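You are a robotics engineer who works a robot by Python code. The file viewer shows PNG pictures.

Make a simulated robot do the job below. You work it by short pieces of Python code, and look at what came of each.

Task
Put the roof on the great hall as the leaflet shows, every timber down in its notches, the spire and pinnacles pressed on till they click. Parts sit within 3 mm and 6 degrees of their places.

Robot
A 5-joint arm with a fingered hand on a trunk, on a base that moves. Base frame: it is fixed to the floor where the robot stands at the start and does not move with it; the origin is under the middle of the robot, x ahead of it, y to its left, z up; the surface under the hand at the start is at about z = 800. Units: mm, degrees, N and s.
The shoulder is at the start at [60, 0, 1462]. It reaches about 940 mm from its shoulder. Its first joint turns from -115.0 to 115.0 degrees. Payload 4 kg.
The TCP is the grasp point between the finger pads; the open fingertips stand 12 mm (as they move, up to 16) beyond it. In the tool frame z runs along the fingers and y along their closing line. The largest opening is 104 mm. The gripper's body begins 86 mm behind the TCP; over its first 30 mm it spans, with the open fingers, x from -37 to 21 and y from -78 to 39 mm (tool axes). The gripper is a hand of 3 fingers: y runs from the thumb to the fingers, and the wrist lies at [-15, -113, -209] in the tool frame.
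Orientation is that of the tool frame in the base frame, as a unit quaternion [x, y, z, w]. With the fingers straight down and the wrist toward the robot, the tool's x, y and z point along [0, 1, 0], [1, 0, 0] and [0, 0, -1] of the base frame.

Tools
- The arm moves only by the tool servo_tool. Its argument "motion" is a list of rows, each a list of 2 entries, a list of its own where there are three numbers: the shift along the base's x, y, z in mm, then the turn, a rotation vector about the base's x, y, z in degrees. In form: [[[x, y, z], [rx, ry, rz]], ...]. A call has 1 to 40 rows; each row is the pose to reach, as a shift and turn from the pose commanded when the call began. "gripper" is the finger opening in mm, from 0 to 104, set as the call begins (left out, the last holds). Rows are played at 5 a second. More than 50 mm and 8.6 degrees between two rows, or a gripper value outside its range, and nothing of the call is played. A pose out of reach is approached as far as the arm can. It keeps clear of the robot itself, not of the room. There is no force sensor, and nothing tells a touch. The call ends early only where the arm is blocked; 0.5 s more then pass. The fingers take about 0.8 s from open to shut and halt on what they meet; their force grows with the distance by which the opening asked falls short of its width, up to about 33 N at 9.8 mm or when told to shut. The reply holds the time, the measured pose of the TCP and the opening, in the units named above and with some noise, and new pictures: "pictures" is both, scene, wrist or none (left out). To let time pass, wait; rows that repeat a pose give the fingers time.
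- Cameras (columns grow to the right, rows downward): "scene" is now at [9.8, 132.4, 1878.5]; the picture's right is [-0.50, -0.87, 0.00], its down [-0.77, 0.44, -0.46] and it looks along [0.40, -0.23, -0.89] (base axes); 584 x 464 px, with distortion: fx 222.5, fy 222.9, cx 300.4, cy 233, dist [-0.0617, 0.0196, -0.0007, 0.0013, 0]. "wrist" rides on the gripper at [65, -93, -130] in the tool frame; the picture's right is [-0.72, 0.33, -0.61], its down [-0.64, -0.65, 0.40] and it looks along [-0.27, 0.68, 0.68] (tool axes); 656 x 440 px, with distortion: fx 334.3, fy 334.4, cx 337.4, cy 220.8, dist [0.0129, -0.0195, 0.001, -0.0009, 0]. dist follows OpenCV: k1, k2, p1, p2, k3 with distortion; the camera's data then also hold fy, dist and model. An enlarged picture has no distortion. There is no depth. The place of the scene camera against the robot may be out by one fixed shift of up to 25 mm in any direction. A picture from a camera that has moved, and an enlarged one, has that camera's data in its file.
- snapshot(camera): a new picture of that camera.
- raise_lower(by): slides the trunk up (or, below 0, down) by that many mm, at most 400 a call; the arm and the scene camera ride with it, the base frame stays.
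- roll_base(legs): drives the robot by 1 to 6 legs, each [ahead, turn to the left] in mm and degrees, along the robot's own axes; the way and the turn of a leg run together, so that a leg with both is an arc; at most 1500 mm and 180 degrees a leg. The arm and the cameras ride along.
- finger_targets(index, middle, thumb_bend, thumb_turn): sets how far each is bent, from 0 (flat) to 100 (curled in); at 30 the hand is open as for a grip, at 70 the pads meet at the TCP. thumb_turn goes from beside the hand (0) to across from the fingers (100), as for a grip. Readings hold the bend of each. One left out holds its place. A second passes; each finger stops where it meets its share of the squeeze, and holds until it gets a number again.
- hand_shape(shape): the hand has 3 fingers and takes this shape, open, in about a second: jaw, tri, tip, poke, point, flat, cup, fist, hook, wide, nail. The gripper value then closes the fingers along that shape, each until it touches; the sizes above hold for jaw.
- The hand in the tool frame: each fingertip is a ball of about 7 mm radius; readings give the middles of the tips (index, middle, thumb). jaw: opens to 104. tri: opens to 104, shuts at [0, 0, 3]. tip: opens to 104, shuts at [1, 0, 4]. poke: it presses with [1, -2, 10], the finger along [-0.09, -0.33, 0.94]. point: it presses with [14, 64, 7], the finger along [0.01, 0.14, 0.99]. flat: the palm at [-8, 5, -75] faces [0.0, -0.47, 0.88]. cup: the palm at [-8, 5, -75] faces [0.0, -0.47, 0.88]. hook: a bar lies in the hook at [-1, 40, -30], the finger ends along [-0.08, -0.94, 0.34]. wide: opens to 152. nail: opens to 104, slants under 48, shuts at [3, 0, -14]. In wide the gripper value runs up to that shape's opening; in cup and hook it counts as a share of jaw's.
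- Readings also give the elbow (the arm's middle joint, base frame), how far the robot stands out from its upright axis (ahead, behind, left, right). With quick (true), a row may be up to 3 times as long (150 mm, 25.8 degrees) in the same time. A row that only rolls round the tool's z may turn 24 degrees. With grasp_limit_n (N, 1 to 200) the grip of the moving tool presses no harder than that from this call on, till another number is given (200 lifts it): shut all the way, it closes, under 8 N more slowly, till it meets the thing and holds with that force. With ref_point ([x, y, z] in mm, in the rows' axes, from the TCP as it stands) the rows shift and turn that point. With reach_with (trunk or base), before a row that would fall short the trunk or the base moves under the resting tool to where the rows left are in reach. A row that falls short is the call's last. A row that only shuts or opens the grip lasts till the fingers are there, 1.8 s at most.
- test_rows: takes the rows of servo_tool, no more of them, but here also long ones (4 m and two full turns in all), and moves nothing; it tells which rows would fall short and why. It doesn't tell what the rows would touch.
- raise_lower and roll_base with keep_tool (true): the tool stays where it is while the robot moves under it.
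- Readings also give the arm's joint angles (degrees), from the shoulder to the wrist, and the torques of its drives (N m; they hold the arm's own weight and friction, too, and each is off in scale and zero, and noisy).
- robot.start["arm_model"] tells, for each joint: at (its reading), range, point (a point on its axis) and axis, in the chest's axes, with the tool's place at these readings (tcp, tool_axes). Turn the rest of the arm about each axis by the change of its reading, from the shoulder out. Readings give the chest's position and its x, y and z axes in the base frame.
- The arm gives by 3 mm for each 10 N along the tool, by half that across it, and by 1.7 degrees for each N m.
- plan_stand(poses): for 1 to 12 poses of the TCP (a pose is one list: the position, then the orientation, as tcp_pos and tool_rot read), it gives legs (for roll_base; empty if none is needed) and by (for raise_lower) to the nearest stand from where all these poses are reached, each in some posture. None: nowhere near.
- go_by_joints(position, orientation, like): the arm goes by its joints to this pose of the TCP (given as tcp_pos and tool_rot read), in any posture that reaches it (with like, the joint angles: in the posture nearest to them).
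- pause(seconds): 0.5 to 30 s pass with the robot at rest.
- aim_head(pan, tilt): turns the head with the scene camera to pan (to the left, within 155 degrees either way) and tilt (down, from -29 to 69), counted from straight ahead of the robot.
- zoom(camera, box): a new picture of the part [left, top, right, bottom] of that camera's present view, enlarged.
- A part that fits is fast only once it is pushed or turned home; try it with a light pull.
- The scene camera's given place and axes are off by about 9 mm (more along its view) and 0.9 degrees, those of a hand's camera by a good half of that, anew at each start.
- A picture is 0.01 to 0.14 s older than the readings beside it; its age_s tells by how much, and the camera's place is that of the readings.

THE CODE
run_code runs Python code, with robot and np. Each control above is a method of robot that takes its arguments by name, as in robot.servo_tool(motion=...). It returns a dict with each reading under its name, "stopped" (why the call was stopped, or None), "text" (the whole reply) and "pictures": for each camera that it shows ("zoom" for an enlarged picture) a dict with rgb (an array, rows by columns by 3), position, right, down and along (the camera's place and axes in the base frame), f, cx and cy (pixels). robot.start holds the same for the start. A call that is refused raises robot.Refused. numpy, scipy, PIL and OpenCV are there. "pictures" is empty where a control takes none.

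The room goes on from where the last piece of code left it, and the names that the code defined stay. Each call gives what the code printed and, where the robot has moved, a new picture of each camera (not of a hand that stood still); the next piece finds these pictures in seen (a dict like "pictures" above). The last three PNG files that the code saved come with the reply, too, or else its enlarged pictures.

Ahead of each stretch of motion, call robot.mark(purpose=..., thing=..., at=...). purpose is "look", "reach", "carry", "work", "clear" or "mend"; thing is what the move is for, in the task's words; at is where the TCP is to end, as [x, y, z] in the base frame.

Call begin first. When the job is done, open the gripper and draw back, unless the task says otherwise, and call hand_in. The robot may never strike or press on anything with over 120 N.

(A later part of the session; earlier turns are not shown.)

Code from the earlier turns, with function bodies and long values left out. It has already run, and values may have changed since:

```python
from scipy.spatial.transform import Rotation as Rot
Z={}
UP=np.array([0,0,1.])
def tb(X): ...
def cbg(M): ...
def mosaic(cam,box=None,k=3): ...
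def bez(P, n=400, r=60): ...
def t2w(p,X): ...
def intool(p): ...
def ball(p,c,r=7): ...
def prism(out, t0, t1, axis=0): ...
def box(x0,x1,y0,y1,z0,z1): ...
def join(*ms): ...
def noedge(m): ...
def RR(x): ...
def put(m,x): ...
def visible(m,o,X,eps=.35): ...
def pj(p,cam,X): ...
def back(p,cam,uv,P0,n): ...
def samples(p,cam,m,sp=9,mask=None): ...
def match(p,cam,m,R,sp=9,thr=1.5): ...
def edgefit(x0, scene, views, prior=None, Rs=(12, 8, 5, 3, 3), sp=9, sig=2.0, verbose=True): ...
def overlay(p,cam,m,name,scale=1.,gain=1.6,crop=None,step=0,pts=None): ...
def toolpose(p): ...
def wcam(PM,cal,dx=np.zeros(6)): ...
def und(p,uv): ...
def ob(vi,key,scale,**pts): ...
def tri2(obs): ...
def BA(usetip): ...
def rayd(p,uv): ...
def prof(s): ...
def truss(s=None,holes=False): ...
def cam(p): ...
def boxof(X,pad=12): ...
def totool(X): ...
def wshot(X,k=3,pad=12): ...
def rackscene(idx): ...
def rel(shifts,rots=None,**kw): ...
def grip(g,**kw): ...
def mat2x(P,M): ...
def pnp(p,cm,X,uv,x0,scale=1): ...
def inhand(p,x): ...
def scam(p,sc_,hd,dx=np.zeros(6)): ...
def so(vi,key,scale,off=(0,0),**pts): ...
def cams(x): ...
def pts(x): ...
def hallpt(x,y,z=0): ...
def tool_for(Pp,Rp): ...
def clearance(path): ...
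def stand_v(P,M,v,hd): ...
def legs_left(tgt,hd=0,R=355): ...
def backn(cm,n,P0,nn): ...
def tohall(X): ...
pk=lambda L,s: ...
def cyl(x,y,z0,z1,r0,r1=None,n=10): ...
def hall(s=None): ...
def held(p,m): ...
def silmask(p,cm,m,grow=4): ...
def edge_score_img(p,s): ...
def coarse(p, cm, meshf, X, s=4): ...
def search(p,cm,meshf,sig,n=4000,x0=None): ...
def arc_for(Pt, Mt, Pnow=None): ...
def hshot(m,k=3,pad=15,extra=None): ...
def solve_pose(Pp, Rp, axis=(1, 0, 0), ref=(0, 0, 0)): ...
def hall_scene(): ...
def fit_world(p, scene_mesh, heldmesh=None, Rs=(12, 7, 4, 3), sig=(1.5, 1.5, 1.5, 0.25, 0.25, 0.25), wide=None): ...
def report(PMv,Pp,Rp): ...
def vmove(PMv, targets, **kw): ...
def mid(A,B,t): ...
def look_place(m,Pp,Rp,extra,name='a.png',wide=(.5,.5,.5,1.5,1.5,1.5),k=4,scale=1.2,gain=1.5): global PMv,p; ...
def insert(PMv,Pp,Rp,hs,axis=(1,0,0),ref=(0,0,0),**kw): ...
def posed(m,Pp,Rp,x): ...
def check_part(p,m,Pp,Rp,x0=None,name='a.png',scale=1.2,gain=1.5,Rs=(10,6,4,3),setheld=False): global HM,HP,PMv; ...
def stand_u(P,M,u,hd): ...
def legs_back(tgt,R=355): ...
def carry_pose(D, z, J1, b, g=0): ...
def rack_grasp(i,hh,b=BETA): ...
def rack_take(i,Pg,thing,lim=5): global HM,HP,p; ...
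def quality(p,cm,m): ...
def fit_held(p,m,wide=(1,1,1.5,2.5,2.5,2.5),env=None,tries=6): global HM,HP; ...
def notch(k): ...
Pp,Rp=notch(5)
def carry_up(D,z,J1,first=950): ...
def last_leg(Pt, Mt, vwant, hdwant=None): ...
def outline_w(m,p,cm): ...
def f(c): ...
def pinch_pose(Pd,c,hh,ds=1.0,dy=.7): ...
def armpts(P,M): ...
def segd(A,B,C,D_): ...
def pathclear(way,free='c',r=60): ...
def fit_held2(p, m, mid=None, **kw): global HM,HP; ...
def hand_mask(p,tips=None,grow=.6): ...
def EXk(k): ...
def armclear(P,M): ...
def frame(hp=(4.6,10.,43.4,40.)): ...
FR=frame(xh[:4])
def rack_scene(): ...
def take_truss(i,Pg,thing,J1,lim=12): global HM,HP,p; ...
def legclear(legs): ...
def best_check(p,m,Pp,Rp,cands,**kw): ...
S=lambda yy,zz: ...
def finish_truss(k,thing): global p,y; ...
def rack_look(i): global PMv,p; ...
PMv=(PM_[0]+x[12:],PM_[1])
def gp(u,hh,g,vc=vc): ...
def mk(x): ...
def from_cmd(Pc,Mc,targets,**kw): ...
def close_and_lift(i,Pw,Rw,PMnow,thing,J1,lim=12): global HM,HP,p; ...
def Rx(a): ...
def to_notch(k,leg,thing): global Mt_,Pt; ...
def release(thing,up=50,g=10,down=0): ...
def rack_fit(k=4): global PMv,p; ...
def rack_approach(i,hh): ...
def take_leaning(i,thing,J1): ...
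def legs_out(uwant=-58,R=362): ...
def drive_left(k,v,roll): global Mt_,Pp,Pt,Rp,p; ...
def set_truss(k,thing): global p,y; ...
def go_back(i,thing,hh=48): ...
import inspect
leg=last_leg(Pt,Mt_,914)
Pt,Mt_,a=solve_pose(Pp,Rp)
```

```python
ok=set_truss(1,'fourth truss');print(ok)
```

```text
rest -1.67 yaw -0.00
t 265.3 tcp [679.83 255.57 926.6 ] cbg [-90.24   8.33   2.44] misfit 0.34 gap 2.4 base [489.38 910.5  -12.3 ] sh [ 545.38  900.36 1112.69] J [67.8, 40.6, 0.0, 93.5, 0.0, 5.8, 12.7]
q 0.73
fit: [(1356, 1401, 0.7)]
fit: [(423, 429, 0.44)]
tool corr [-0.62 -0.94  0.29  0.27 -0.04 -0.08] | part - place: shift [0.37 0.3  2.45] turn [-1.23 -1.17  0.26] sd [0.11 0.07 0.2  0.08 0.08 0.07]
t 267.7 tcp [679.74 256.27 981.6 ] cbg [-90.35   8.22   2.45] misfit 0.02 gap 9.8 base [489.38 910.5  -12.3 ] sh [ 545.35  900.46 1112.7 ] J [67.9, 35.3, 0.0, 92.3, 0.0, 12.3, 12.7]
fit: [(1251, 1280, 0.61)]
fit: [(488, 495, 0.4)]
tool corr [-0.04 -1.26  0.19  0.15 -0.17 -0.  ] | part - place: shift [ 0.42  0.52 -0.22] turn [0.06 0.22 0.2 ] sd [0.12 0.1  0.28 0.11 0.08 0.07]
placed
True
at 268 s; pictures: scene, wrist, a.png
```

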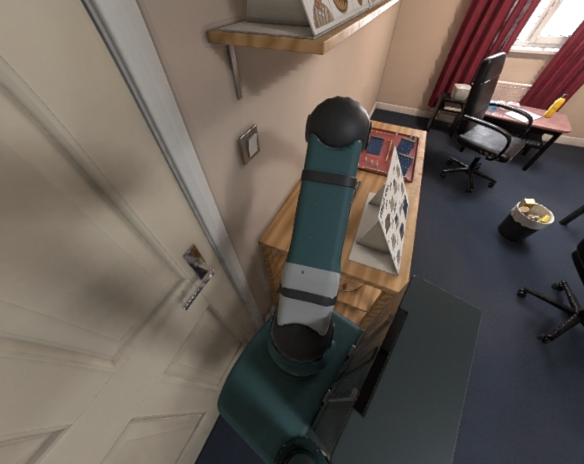

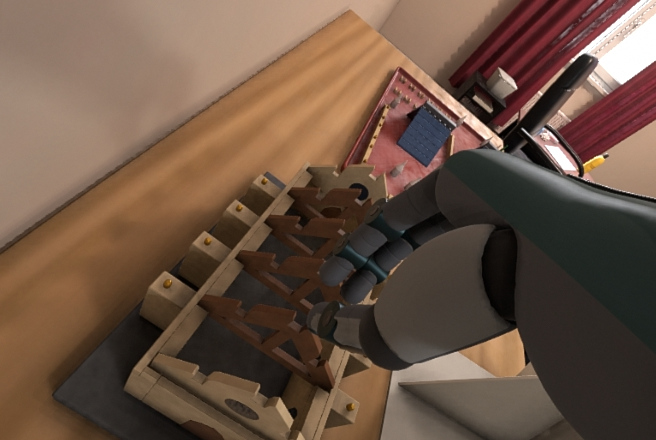

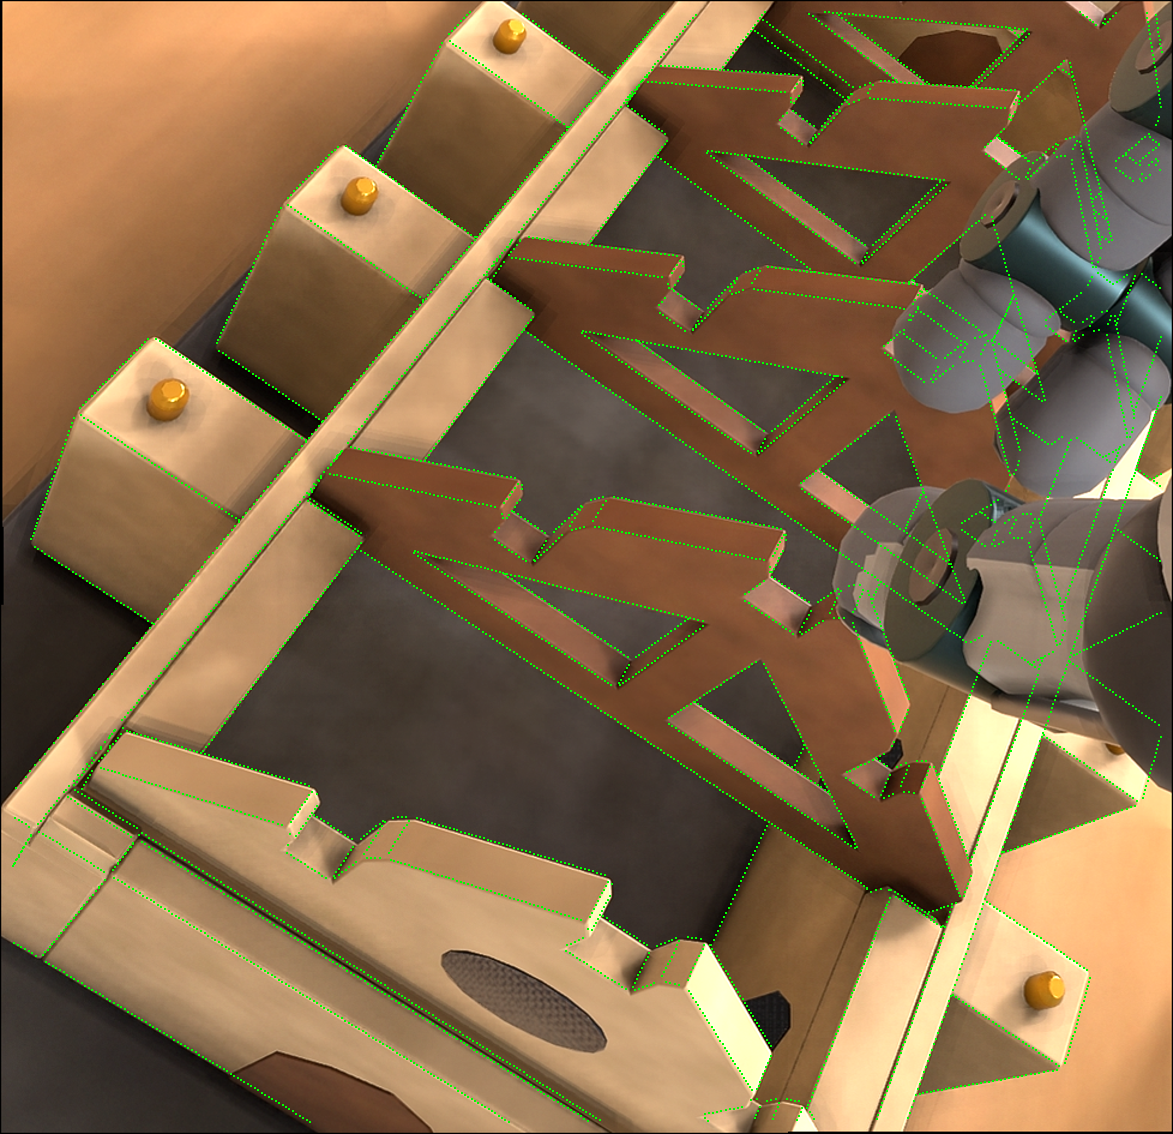

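```python
for k,v in Z.items():
    try: print(k,v['rgb'].shape,tb(v['position']).round(0),tb(v['along']).round(2),round(v['f']))
    except Exception as e: print(k,type(v),e)
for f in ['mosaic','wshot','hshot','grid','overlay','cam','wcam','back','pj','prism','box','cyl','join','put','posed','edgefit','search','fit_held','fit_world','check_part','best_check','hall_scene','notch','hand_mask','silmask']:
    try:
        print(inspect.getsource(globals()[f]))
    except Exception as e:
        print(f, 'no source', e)
```

```text
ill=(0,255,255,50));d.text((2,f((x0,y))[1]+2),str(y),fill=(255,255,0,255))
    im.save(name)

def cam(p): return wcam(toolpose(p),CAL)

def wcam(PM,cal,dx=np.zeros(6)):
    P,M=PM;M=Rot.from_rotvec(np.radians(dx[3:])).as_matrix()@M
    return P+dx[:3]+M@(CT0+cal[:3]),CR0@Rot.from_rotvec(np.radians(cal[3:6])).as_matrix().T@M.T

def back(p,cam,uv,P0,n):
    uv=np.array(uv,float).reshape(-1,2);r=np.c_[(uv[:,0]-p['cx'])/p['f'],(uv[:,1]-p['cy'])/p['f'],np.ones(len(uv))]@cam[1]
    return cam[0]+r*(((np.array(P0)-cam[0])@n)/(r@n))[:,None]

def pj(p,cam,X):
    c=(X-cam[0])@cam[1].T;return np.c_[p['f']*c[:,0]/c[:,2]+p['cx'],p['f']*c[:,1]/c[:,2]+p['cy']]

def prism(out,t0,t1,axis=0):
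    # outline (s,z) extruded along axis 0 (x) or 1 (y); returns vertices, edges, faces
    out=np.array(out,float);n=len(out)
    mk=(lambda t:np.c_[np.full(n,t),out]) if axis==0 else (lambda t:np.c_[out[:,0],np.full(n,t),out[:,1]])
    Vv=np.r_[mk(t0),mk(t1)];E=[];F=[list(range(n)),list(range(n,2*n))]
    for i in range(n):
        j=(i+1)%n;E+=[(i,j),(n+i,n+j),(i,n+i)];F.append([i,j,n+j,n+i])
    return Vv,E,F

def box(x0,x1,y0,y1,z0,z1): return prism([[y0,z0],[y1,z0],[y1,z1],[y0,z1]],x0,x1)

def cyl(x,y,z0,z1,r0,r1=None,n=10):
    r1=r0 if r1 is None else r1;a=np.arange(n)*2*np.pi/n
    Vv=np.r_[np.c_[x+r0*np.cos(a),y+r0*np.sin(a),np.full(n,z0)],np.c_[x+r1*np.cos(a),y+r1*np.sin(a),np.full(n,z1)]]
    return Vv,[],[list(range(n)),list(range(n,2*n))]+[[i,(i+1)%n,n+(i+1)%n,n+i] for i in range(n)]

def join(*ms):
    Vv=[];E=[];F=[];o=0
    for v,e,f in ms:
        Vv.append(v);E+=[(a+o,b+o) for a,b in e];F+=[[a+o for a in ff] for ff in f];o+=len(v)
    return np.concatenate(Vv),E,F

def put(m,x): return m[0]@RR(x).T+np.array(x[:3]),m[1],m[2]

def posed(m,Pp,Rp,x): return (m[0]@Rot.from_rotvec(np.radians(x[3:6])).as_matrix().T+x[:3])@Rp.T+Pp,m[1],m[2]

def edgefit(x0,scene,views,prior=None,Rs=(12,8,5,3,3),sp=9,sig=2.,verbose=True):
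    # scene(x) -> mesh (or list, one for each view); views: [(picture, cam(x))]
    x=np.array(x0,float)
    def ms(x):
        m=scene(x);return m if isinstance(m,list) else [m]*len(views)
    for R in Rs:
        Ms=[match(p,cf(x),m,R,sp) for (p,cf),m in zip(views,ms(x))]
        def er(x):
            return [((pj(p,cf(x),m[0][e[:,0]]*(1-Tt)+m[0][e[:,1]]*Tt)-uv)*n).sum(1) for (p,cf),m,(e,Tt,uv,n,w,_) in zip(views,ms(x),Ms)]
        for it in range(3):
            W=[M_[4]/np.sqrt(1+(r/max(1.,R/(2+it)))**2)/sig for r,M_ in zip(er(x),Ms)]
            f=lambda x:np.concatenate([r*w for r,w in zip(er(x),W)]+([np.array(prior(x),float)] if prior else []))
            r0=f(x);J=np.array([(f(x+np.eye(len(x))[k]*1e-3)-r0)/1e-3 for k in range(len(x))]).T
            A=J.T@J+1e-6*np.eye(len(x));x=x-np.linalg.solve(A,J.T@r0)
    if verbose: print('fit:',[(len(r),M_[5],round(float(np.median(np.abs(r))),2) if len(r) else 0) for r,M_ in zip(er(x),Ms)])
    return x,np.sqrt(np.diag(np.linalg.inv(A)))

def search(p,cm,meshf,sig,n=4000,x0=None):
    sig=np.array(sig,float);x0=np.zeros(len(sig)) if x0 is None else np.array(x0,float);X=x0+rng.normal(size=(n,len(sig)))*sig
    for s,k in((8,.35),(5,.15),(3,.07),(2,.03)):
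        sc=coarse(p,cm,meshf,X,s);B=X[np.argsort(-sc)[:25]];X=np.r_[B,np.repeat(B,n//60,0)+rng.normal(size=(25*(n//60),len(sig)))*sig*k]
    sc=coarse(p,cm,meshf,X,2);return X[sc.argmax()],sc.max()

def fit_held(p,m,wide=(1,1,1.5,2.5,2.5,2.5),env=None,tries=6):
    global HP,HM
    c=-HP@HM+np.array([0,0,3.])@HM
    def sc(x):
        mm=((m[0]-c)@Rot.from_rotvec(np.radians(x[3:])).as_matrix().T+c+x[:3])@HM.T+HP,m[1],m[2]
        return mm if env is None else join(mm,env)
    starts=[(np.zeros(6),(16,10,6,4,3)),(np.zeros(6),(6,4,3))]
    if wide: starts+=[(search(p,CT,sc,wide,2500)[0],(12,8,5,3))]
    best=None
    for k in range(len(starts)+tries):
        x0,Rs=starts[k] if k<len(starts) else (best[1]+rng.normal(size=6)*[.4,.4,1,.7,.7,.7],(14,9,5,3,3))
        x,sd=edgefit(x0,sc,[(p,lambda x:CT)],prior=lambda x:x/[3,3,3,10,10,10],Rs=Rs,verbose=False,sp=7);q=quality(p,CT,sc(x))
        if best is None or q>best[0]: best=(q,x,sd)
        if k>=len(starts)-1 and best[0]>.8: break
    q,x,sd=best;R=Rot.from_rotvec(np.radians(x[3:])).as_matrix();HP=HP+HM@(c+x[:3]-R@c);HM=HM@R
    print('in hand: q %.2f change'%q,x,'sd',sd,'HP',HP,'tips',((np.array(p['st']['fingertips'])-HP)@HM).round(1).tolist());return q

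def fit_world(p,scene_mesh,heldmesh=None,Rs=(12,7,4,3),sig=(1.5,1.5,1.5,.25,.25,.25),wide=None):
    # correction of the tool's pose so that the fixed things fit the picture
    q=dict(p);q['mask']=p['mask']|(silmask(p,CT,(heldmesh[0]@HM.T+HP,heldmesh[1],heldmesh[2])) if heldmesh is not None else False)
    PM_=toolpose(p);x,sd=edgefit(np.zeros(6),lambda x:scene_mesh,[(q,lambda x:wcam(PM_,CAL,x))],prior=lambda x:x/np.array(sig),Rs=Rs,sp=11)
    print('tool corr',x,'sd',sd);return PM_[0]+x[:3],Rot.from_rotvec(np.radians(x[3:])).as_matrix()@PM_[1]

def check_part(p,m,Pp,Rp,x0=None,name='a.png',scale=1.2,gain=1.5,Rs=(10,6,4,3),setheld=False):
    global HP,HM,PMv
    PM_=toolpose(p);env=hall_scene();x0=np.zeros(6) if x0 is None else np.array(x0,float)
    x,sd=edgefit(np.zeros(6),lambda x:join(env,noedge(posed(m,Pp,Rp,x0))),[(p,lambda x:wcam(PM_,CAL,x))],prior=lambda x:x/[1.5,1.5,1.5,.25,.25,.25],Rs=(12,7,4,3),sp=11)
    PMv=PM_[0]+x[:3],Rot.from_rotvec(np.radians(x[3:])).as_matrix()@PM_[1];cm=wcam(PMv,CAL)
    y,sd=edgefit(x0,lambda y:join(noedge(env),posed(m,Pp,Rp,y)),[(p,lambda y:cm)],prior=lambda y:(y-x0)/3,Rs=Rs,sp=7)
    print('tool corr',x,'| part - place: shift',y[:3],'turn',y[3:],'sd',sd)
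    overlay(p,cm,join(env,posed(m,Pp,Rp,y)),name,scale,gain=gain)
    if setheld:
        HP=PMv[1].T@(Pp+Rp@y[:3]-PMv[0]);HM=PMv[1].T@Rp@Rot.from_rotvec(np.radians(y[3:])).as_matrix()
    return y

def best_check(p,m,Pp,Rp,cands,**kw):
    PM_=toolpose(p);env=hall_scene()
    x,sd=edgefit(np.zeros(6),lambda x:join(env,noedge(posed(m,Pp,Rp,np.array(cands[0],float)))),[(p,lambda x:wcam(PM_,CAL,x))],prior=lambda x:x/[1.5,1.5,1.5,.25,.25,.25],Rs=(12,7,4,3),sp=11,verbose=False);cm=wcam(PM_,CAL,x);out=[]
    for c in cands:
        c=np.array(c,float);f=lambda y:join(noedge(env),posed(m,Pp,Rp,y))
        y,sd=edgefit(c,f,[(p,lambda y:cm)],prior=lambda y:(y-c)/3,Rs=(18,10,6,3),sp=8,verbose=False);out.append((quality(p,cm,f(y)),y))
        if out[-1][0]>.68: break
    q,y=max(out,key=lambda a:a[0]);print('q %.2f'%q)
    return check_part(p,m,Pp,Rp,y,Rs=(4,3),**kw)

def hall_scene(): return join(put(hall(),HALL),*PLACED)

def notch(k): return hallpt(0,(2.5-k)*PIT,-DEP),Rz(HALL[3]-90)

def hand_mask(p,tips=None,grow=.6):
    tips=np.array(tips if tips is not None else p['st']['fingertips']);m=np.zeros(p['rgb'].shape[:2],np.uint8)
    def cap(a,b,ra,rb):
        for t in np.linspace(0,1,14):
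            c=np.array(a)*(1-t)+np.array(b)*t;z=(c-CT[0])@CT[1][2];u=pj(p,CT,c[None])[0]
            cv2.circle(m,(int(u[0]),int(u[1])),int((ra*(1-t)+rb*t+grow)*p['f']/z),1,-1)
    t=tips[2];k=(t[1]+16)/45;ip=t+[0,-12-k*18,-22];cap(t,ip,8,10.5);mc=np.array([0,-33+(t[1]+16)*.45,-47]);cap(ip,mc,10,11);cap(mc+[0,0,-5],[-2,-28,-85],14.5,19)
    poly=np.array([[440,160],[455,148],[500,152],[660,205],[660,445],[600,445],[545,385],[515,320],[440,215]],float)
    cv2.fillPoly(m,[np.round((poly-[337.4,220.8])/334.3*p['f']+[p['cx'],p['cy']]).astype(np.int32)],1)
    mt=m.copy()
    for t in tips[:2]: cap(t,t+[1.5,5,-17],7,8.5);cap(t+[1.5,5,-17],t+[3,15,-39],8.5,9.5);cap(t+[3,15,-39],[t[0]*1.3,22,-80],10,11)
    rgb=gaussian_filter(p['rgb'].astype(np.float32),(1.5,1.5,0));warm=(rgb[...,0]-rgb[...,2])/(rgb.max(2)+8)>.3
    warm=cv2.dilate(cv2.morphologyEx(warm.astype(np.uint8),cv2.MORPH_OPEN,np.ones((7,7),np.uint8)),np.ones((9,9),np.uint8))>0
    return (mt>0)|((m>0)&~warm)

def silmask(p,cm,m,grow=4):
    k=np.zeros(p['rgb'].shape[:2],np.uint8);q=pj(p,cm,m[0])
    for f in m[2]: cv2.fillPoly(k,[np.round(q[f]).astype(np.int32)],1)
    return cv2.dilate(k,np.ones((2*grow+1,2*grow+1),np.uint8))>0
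at 268 s; pictures: none, as the robot has not moved
```

```python
for k,v in Z.items():
    try: print(k,v['rgb'].shape,tb(v['position']).round(0),tb(v['along']).round(2),round(v['f']),'st' in v)
    except Exception as e: print(k,type(v),e)
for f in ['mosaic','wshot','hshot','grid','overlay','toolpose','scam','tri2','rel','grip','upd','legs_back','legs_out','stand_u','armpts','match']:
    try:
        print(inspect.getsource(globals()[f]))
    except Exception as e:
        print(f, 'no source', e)
```

```text
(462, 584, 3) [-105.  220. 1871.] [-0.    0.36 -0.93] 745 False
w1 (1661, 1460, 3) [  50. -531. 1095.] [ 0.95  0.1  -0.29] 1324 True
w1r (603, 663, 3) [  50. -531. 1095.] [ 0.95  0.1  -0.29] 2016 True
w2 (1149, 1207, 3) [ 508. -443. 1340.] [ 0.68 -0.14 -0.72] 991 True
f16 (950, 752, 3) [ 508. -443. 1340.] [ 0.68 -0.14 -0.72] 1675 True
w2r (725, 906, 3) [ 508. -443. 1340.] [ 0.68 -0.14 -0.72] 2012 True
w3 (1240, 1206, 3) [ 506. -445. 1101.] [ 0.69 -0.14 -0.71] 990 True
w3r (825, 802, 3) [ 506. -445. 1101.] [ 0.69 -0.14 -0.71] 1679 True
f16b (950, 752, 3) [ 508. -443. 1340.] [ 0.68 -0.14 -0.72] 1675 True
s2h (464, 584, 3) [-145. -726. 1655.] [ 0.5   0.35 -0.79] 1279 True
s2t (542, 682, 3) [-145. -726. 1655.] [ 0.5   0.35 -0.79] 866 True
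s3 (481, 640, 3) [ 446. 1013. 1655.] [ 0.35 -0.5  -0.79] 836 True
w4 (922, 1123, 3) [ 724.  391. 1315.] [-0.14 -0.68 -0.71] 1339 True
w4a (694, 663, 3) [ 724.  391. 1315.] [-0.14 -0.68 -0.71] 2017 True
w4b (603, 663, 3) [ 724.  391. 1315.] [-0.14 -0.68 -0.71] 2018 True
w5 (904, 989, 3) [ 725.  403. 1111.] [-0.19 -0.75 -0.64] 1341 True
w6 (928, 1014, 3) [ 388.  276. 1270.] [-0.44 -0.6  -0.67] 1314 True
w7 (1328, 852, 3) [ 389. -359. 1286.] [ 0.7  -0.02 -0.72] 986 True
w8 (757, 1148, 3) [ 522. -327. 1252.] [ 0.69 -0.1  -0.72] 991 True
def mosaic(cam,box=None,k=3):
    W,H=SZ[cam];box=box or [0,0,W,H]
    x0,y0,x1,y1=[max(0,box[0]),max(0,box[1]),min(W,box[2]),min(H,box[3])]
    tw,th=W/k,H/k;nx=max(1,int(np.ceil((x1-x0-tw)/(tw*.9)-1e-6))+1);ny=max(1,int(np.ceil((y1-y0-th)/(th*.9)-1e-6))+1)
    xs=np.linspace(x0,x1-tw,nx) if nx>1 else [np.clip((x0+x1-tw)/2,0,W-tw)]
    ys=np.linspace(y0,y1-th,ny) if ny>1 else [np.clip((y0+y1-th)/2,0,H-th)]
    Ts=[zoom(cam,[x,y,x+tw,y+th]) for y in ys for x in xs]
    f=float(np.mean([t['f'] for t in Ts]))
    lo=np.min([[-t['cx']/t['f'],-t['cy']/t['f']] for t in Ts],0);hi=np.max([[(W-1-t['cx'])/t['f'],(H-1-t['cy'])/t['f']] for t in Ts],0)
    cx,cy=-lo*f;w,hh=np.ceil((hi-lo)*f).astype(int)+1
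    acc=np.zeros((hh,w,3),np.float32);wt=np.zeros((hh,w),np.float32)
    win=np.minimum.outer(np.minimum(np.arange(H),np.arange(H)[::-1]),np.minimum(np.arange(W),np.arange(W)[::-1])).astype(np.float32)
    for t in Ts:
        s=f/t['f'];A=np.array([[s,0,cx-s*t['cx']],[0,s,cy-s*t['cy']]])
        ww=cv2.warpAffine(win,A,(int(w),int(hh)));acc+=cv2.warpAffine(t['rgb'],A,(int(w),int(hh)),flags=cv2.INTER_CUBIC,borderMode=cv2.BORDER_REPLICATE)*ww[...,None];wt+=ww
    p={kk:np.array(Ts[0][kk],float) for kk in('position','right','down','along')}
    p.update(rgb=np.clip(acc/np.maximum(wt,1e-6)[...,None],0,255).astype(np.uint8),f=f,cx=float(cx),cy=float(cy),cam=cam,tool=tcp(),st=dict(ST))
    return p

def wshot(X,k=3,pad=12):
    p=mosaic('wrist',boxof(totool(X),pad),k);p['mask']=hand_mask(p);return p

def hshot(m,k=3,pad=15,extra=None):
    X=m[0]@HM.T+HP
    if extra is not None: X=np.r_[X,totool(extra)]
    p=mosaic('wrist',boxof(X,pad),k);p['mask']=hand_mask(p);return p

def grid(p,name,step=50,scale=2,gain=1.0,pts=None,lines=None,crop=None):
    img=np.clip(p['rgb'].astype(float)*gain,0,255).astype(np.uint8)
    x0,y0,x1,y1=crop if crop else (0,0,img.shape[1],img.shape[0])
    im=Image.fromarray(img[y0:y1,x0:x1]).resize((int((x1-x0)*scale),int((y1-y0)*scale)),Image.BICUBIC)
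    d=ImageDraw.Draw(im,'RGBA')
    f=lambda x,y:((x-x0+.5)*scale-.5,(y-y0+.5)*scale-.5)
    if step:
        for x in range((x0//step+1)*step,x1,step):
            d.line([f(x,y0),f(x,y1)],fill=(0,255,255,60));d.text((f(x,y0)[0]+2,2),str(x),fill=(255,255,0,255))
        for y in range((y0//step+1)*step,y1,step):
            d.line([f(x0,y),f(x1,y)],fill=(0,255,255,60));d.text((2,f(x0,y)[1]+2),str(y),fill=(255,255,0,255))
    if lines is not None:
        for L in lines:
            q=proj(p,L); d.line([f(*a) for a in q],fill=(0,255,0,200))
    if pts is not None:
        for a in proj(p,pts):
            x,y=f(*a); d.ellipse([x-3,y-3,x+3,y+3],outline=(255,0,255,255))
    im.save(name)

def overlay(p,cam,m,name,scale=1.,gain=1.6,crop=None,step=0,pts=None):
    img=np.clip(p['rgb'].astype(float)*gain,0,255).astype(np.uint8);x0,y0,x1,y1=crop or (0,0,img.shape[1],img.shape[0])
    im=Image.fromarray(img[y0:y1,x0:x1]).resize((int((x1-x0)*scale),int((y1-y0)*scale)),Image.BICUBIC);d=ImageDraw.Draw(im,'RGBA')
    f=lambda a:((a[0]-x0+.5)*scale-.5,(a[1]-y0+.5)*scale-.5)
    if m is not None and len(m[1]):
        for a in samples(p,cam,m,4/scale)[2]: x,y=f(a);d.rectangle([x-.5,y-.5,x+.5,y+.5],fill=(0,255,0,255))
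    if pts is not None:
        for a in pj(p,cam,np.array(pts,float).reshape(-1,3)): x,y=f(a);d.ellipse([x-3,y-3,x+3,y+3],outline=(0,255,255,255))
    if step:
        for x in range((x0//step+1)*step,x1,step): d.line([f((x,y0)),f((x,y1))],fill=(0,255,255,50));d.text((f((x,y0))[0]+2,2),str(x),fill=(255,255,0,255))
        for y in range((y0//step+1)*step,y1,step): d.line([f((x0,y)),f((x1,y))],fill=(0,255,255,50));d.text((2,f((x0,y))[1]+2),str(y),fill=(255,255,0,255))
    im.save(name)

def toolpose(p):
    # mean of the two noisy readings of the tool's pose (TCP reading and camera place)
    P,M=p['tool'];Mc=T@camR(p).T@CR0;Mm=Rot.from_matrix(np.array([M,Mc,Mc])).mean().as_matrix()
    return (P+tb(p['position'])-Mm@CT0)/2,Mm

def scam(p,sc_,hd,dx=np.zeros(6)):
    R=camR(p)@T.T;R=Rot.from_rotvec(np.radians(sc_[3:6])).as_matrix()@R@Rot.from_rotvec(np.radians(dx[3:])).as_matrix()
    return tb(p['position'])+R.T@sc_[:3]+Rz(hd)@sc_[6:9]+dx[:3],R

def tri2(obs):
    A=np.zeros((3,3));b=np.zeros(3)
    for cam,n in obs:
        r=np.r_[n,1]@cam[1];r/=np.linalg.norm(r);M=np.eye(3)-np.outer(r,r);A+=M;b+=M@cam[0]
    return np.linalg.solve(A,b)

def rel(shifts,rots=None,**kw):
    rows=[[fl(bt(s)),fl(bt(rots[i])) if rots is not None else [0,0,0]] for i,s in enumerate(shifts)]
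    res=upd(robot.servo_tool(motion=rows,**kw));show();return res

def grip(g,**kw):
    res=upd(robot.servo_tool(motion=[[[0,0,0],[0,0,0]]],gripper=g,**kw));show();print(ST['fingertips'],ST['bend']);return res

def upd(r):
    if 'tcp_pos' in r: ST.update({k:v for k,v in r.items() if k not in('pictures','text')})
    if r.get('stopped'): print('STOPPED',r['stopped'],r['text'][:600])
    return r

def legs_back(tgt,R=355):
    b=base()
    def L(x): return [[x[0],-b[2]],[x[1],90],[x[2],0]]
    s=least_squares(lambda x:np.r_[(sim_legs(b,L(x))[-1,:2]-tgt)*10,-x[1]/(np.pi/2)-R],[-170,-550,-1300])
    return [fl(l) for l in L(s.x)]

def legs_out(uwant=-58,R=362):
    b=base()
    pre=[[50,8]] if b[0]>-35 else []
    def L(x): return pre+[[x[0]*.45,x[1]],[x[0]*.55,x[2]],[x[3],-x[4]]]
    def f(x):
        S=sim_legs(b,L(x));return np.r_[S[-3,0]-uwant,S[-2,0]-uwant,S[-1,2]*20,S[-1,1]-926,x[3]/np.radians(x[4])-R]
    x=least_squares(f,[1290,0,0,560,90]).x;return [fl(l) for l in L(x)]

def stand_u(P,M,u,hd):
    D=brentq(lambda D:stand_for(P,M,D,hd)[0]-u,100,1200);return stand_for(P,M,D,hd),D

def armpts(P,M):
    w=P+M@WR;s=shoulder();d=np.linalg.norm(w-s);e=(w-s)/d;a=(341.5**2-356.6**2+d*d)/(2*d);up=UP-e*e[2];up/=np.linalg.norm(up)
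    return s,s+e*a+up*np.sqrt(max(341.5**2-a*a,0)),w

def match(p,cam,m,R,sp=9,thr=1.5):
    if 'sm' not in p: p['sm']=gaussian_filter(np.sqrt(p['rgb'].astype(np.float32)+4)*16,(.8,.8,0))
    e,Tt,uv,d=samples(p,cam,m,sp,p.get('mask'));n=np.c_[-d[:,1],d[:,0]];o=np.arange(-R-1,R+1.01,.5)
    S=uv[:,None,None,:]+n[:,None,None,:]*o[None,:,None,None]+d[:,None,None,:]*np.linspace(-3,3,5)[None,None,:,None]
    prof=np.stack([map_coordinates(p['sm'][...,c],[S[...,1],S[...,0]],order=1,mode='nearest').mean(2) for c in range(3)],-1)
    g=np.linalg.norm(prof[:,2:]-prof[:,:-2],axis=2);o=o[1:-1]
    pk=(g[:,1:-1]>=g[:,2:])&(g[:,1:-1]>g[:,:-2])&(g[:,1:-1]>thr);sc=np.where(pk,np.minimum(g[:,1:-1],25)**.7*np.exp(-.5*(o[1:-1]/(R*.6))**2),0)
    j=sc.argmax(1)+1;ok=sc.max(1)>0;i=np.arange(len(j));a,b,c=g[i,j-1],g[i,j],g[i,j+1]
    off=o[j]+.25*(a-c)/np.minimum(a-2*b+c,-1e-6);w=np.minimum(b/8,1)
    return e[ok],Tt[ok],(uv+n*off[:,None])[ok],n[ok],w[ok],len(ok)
at 268 s; pictures: none, as the robot has not moved
```

```python
for k,v in Z.items():
    try: print(k,v['rgb'].shape,tb(v['position']).round(0),round(v['f']),end=' | ')
    except Exception as e: print(k,type(v),e)
overlay(Z['w8'],cam(Z['w8']),None,'a.png',1.3,gain=1.6,step=100)
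overlay(Z['w7'],cam(Z['w7']),None,'b.png',1.2,gain=1.6,step=100)
overlay(Z['w1'],cam(Z['w1']),None,'c.png',1.0,gain=1.6,step=100)
```

```text
hall (462, 584, 3) [ -26.  130. 1878.] 1605 | tray (462, 584, 3) [ -26.  130. 1878.] 1128 | leaf (462, 584, 3) [ -26.  130. 1878.] 1053 | h1 (462, 584, 3) [ -26.  130. 1878.] 2680 | h2 (462, 584, 3) [ -26.  130. 1878.] 2558 | r1 (462, 584, 3) [ -26.  130. 1878.] 2453 | wr1 (444, 656, 3) [ 212.  -46. 1094.] 2003 | wr2 (444, 656, 3) [ 212.  -46. 1094.] 2001 | t1 (462, 584, 3) [ -26.  130. 1878.] 1793 | t2 (444, 656, 3) [ 212.  -46. 1094.] 989 | t3 (444, 656, 3) [ 212.  -46. 1094.] 982 | h3 (462, 584, 3) [-105.  220. 1871.] 1204 | lf2 (462, 584, 3) [-105.  220. 1871.] 745 | w1 (1661, 1460, 3) [  50. -531. 1095.] 1324 | w1r (603, 663, 3) [  50. -531. 1095.] 2016 | w2 (1149, 1207, 3) [ 508. -443. 1340.] 991 | f16 (950, 752, 3) [ 508. -443. 1340.] 1675 | w2r (725, 906, 3) [ 508. -443. 1340.] 2012 | w3 (1240, 1206, 3) [ 506. -445. 1101.] 990 | w3r (825, 802, 3) [ 506. -445. 1101.] 1679 | f16b (950, 752, 3) [ 508. -443. 1340.] 1675 | s2h (464, 584, 3) [-145. -726. 1655.] 1279 | s2t (542, 682, 3) [-145. -726. 1655.] 866 | s3 (481, 640, 3) [ 446. 1013. 1655.] 836 | w4 (922, 1123, 3) [ 724.  391. 1315.] 1339 | w4a (694, 663, 3) [ 724.  391. 1315.] 2017 | w4b (603, 663, 3) [ 724.  391. 1315.] 2018 | w5 (904, 989, 3) [ 725.  403. 1111.] 1341 | w6 (928, 1014, 3) [ 388.  276. 1270.] 1314 | w7 (1328, 852, 3) [ 389. -359. 1286.] 986 | w8 (757, 1148, 3) [ 522. -327. 1252.] 991 |
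at 268 s; pictures: a.png, b.png, c.png
```

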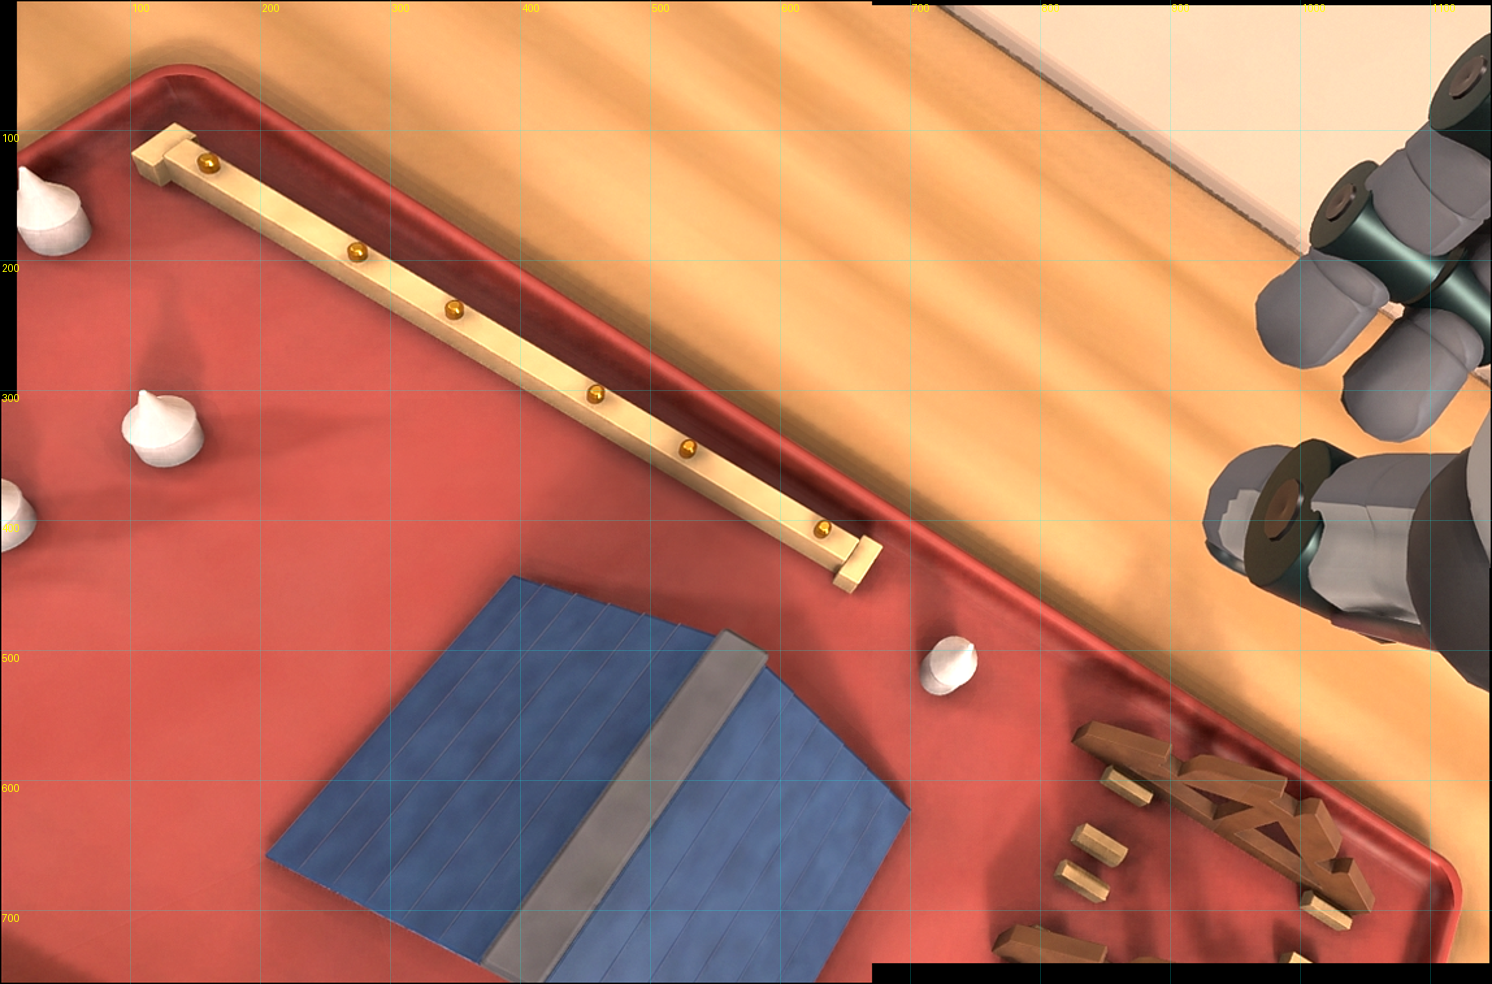

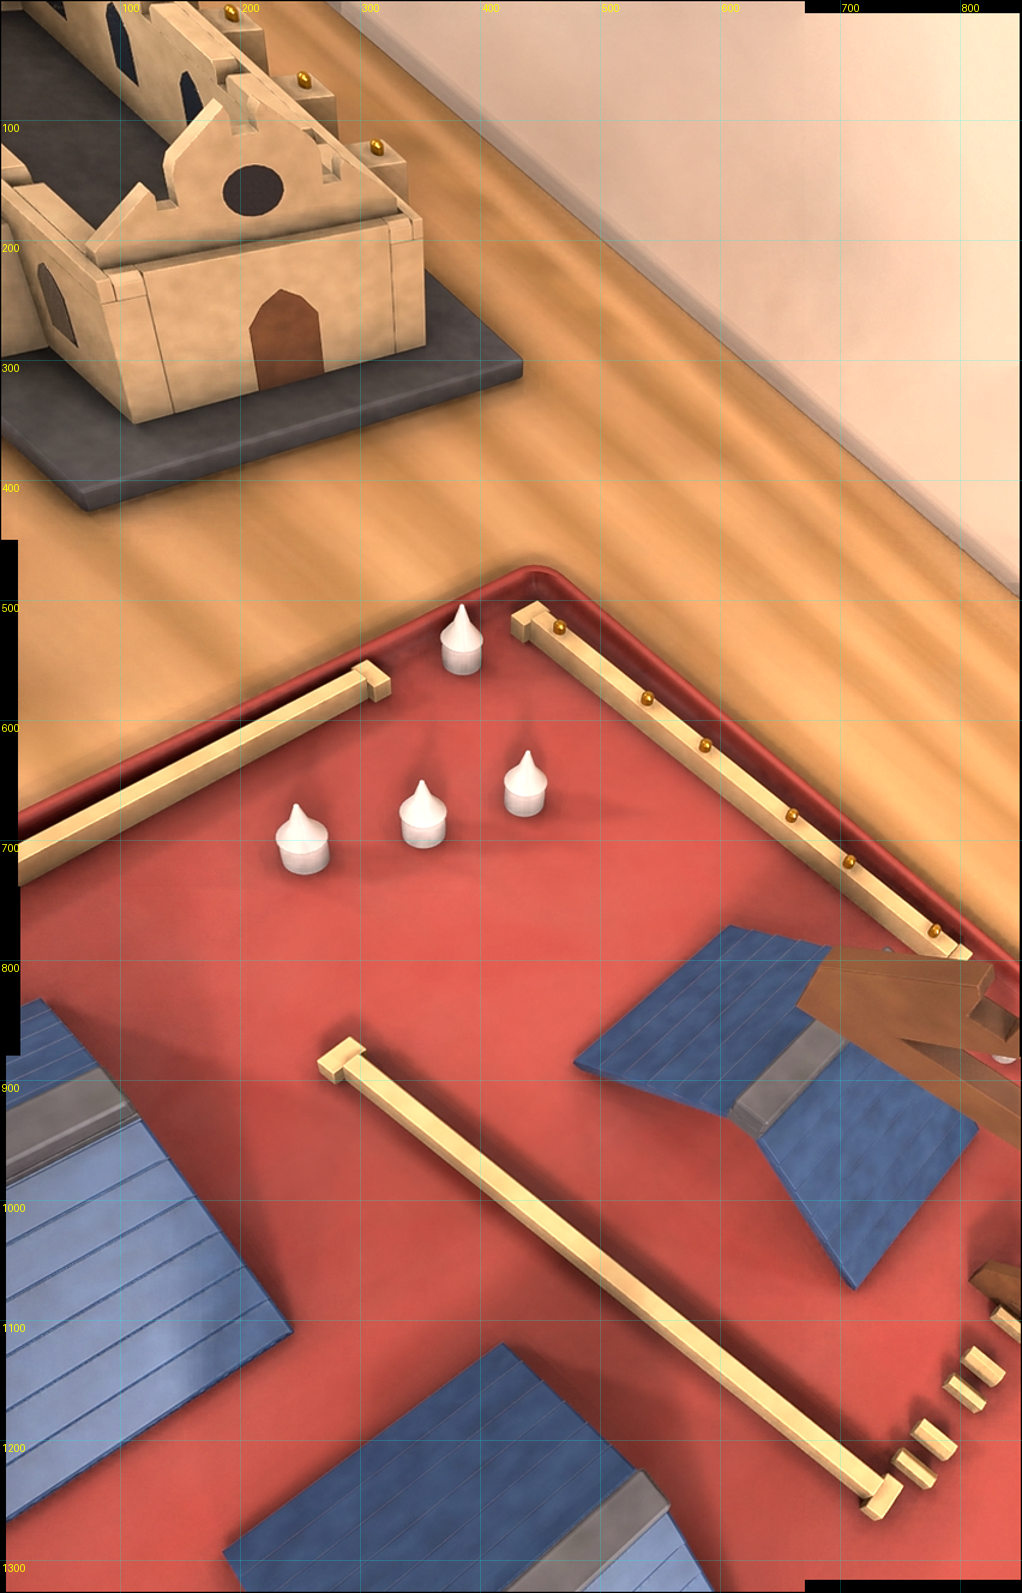

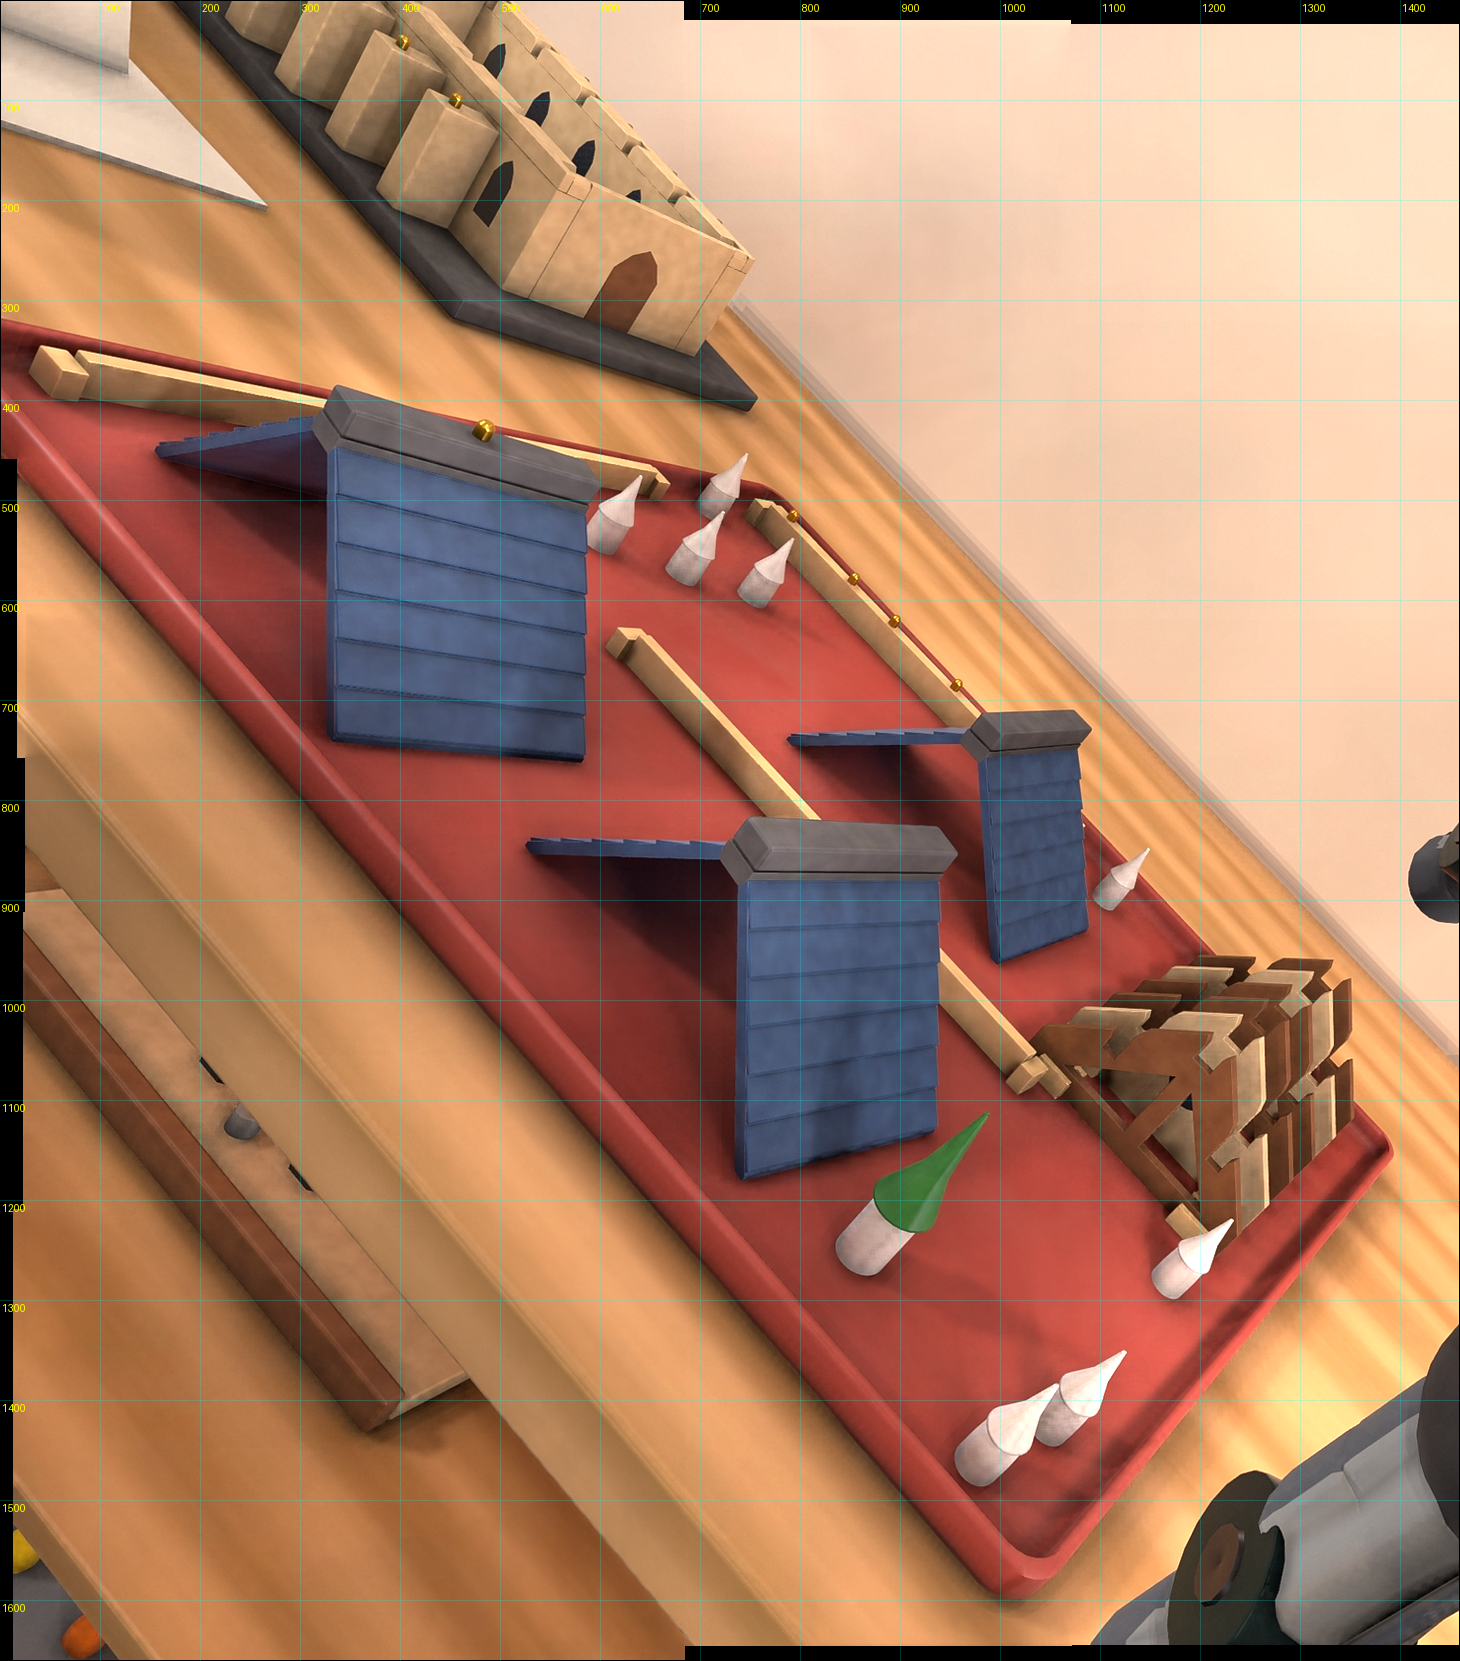

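```python
ZF=805.
def bk(k,uv,z): return back(Z[k],cam(Z[k]),uv,[0,0,z],UP)
print(bk('w7',np.array([[318,1060],[352,1037],[366,1050],[332,1073],[863,1503],[885,1475],[903,1487],[880,1516]])/1.2,814))
print(bk('w7',np.array([[352,668],[368,660],[391,677],[375,686]])/1.2,814), bk('w1',[[42,346],[72,350],[88,370],[60,371]],814))
print(bk('w8',np.array([[132,153],[175,123],[196,137],[153,168],[834,577],[864,536],[882,546],[853,589]])/1.3,814))
overlay(Z['w7'],cam(Z['w7']),None,'a.png',6,gain=1.3,step=20,crop=(240,840,400,980))
overlay(Z['w1'],cam(Z['w1']),None,'b.png',6,gain=1.5,step=20,crop=(10,320,190,430))
overlay(Z['w8'],cam(Z['w8']),None,'c.png',7,gain=1.3,step=20,crop=(80,70,220,180))
```

```text
[[ 478.75 -191.57  814.  ]
 [ 490.26 -191.97  814.  ]
 [ 489.96 -198.52  814.  ]
 [ 478.46 -198.    814.  ]
 [ 481.27 -429.27  814.  ]
 [ 491.91 -430.04  814.  ]
 [ 492.62 -437.69  814.  ]
 [ 481.53 -436.69  814.  ]]
[[587.85 -70.49 814.  ]
 [594.51 -70.47 814.  ]
 [595.29 -81.41 814.  ]
 [588.3  -81.71 814.  ]] [[350.65 -74.37 814.  ]
 [359.04 -73.09 814.  ]
 [358.55 -82.66 814.  ]
 [349.47 -86.31 814.  ]]
[[ 650.24  -82.88  814.  ]
 [ 663.7   -82.39  814.  ]
 [ 663.54  -89.55  814.  ]
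 [ 649.83  -90.12  814.  ]
 [ 654.77 -321.91  814.  ]
 [ 670.11 -322.14  814.  ]
 [ 670.5  -328.75  814.  ]
 [ 654.77 -328.98  814.  ]]
at 268 s; pictures: a.png, b.png, c.png
```

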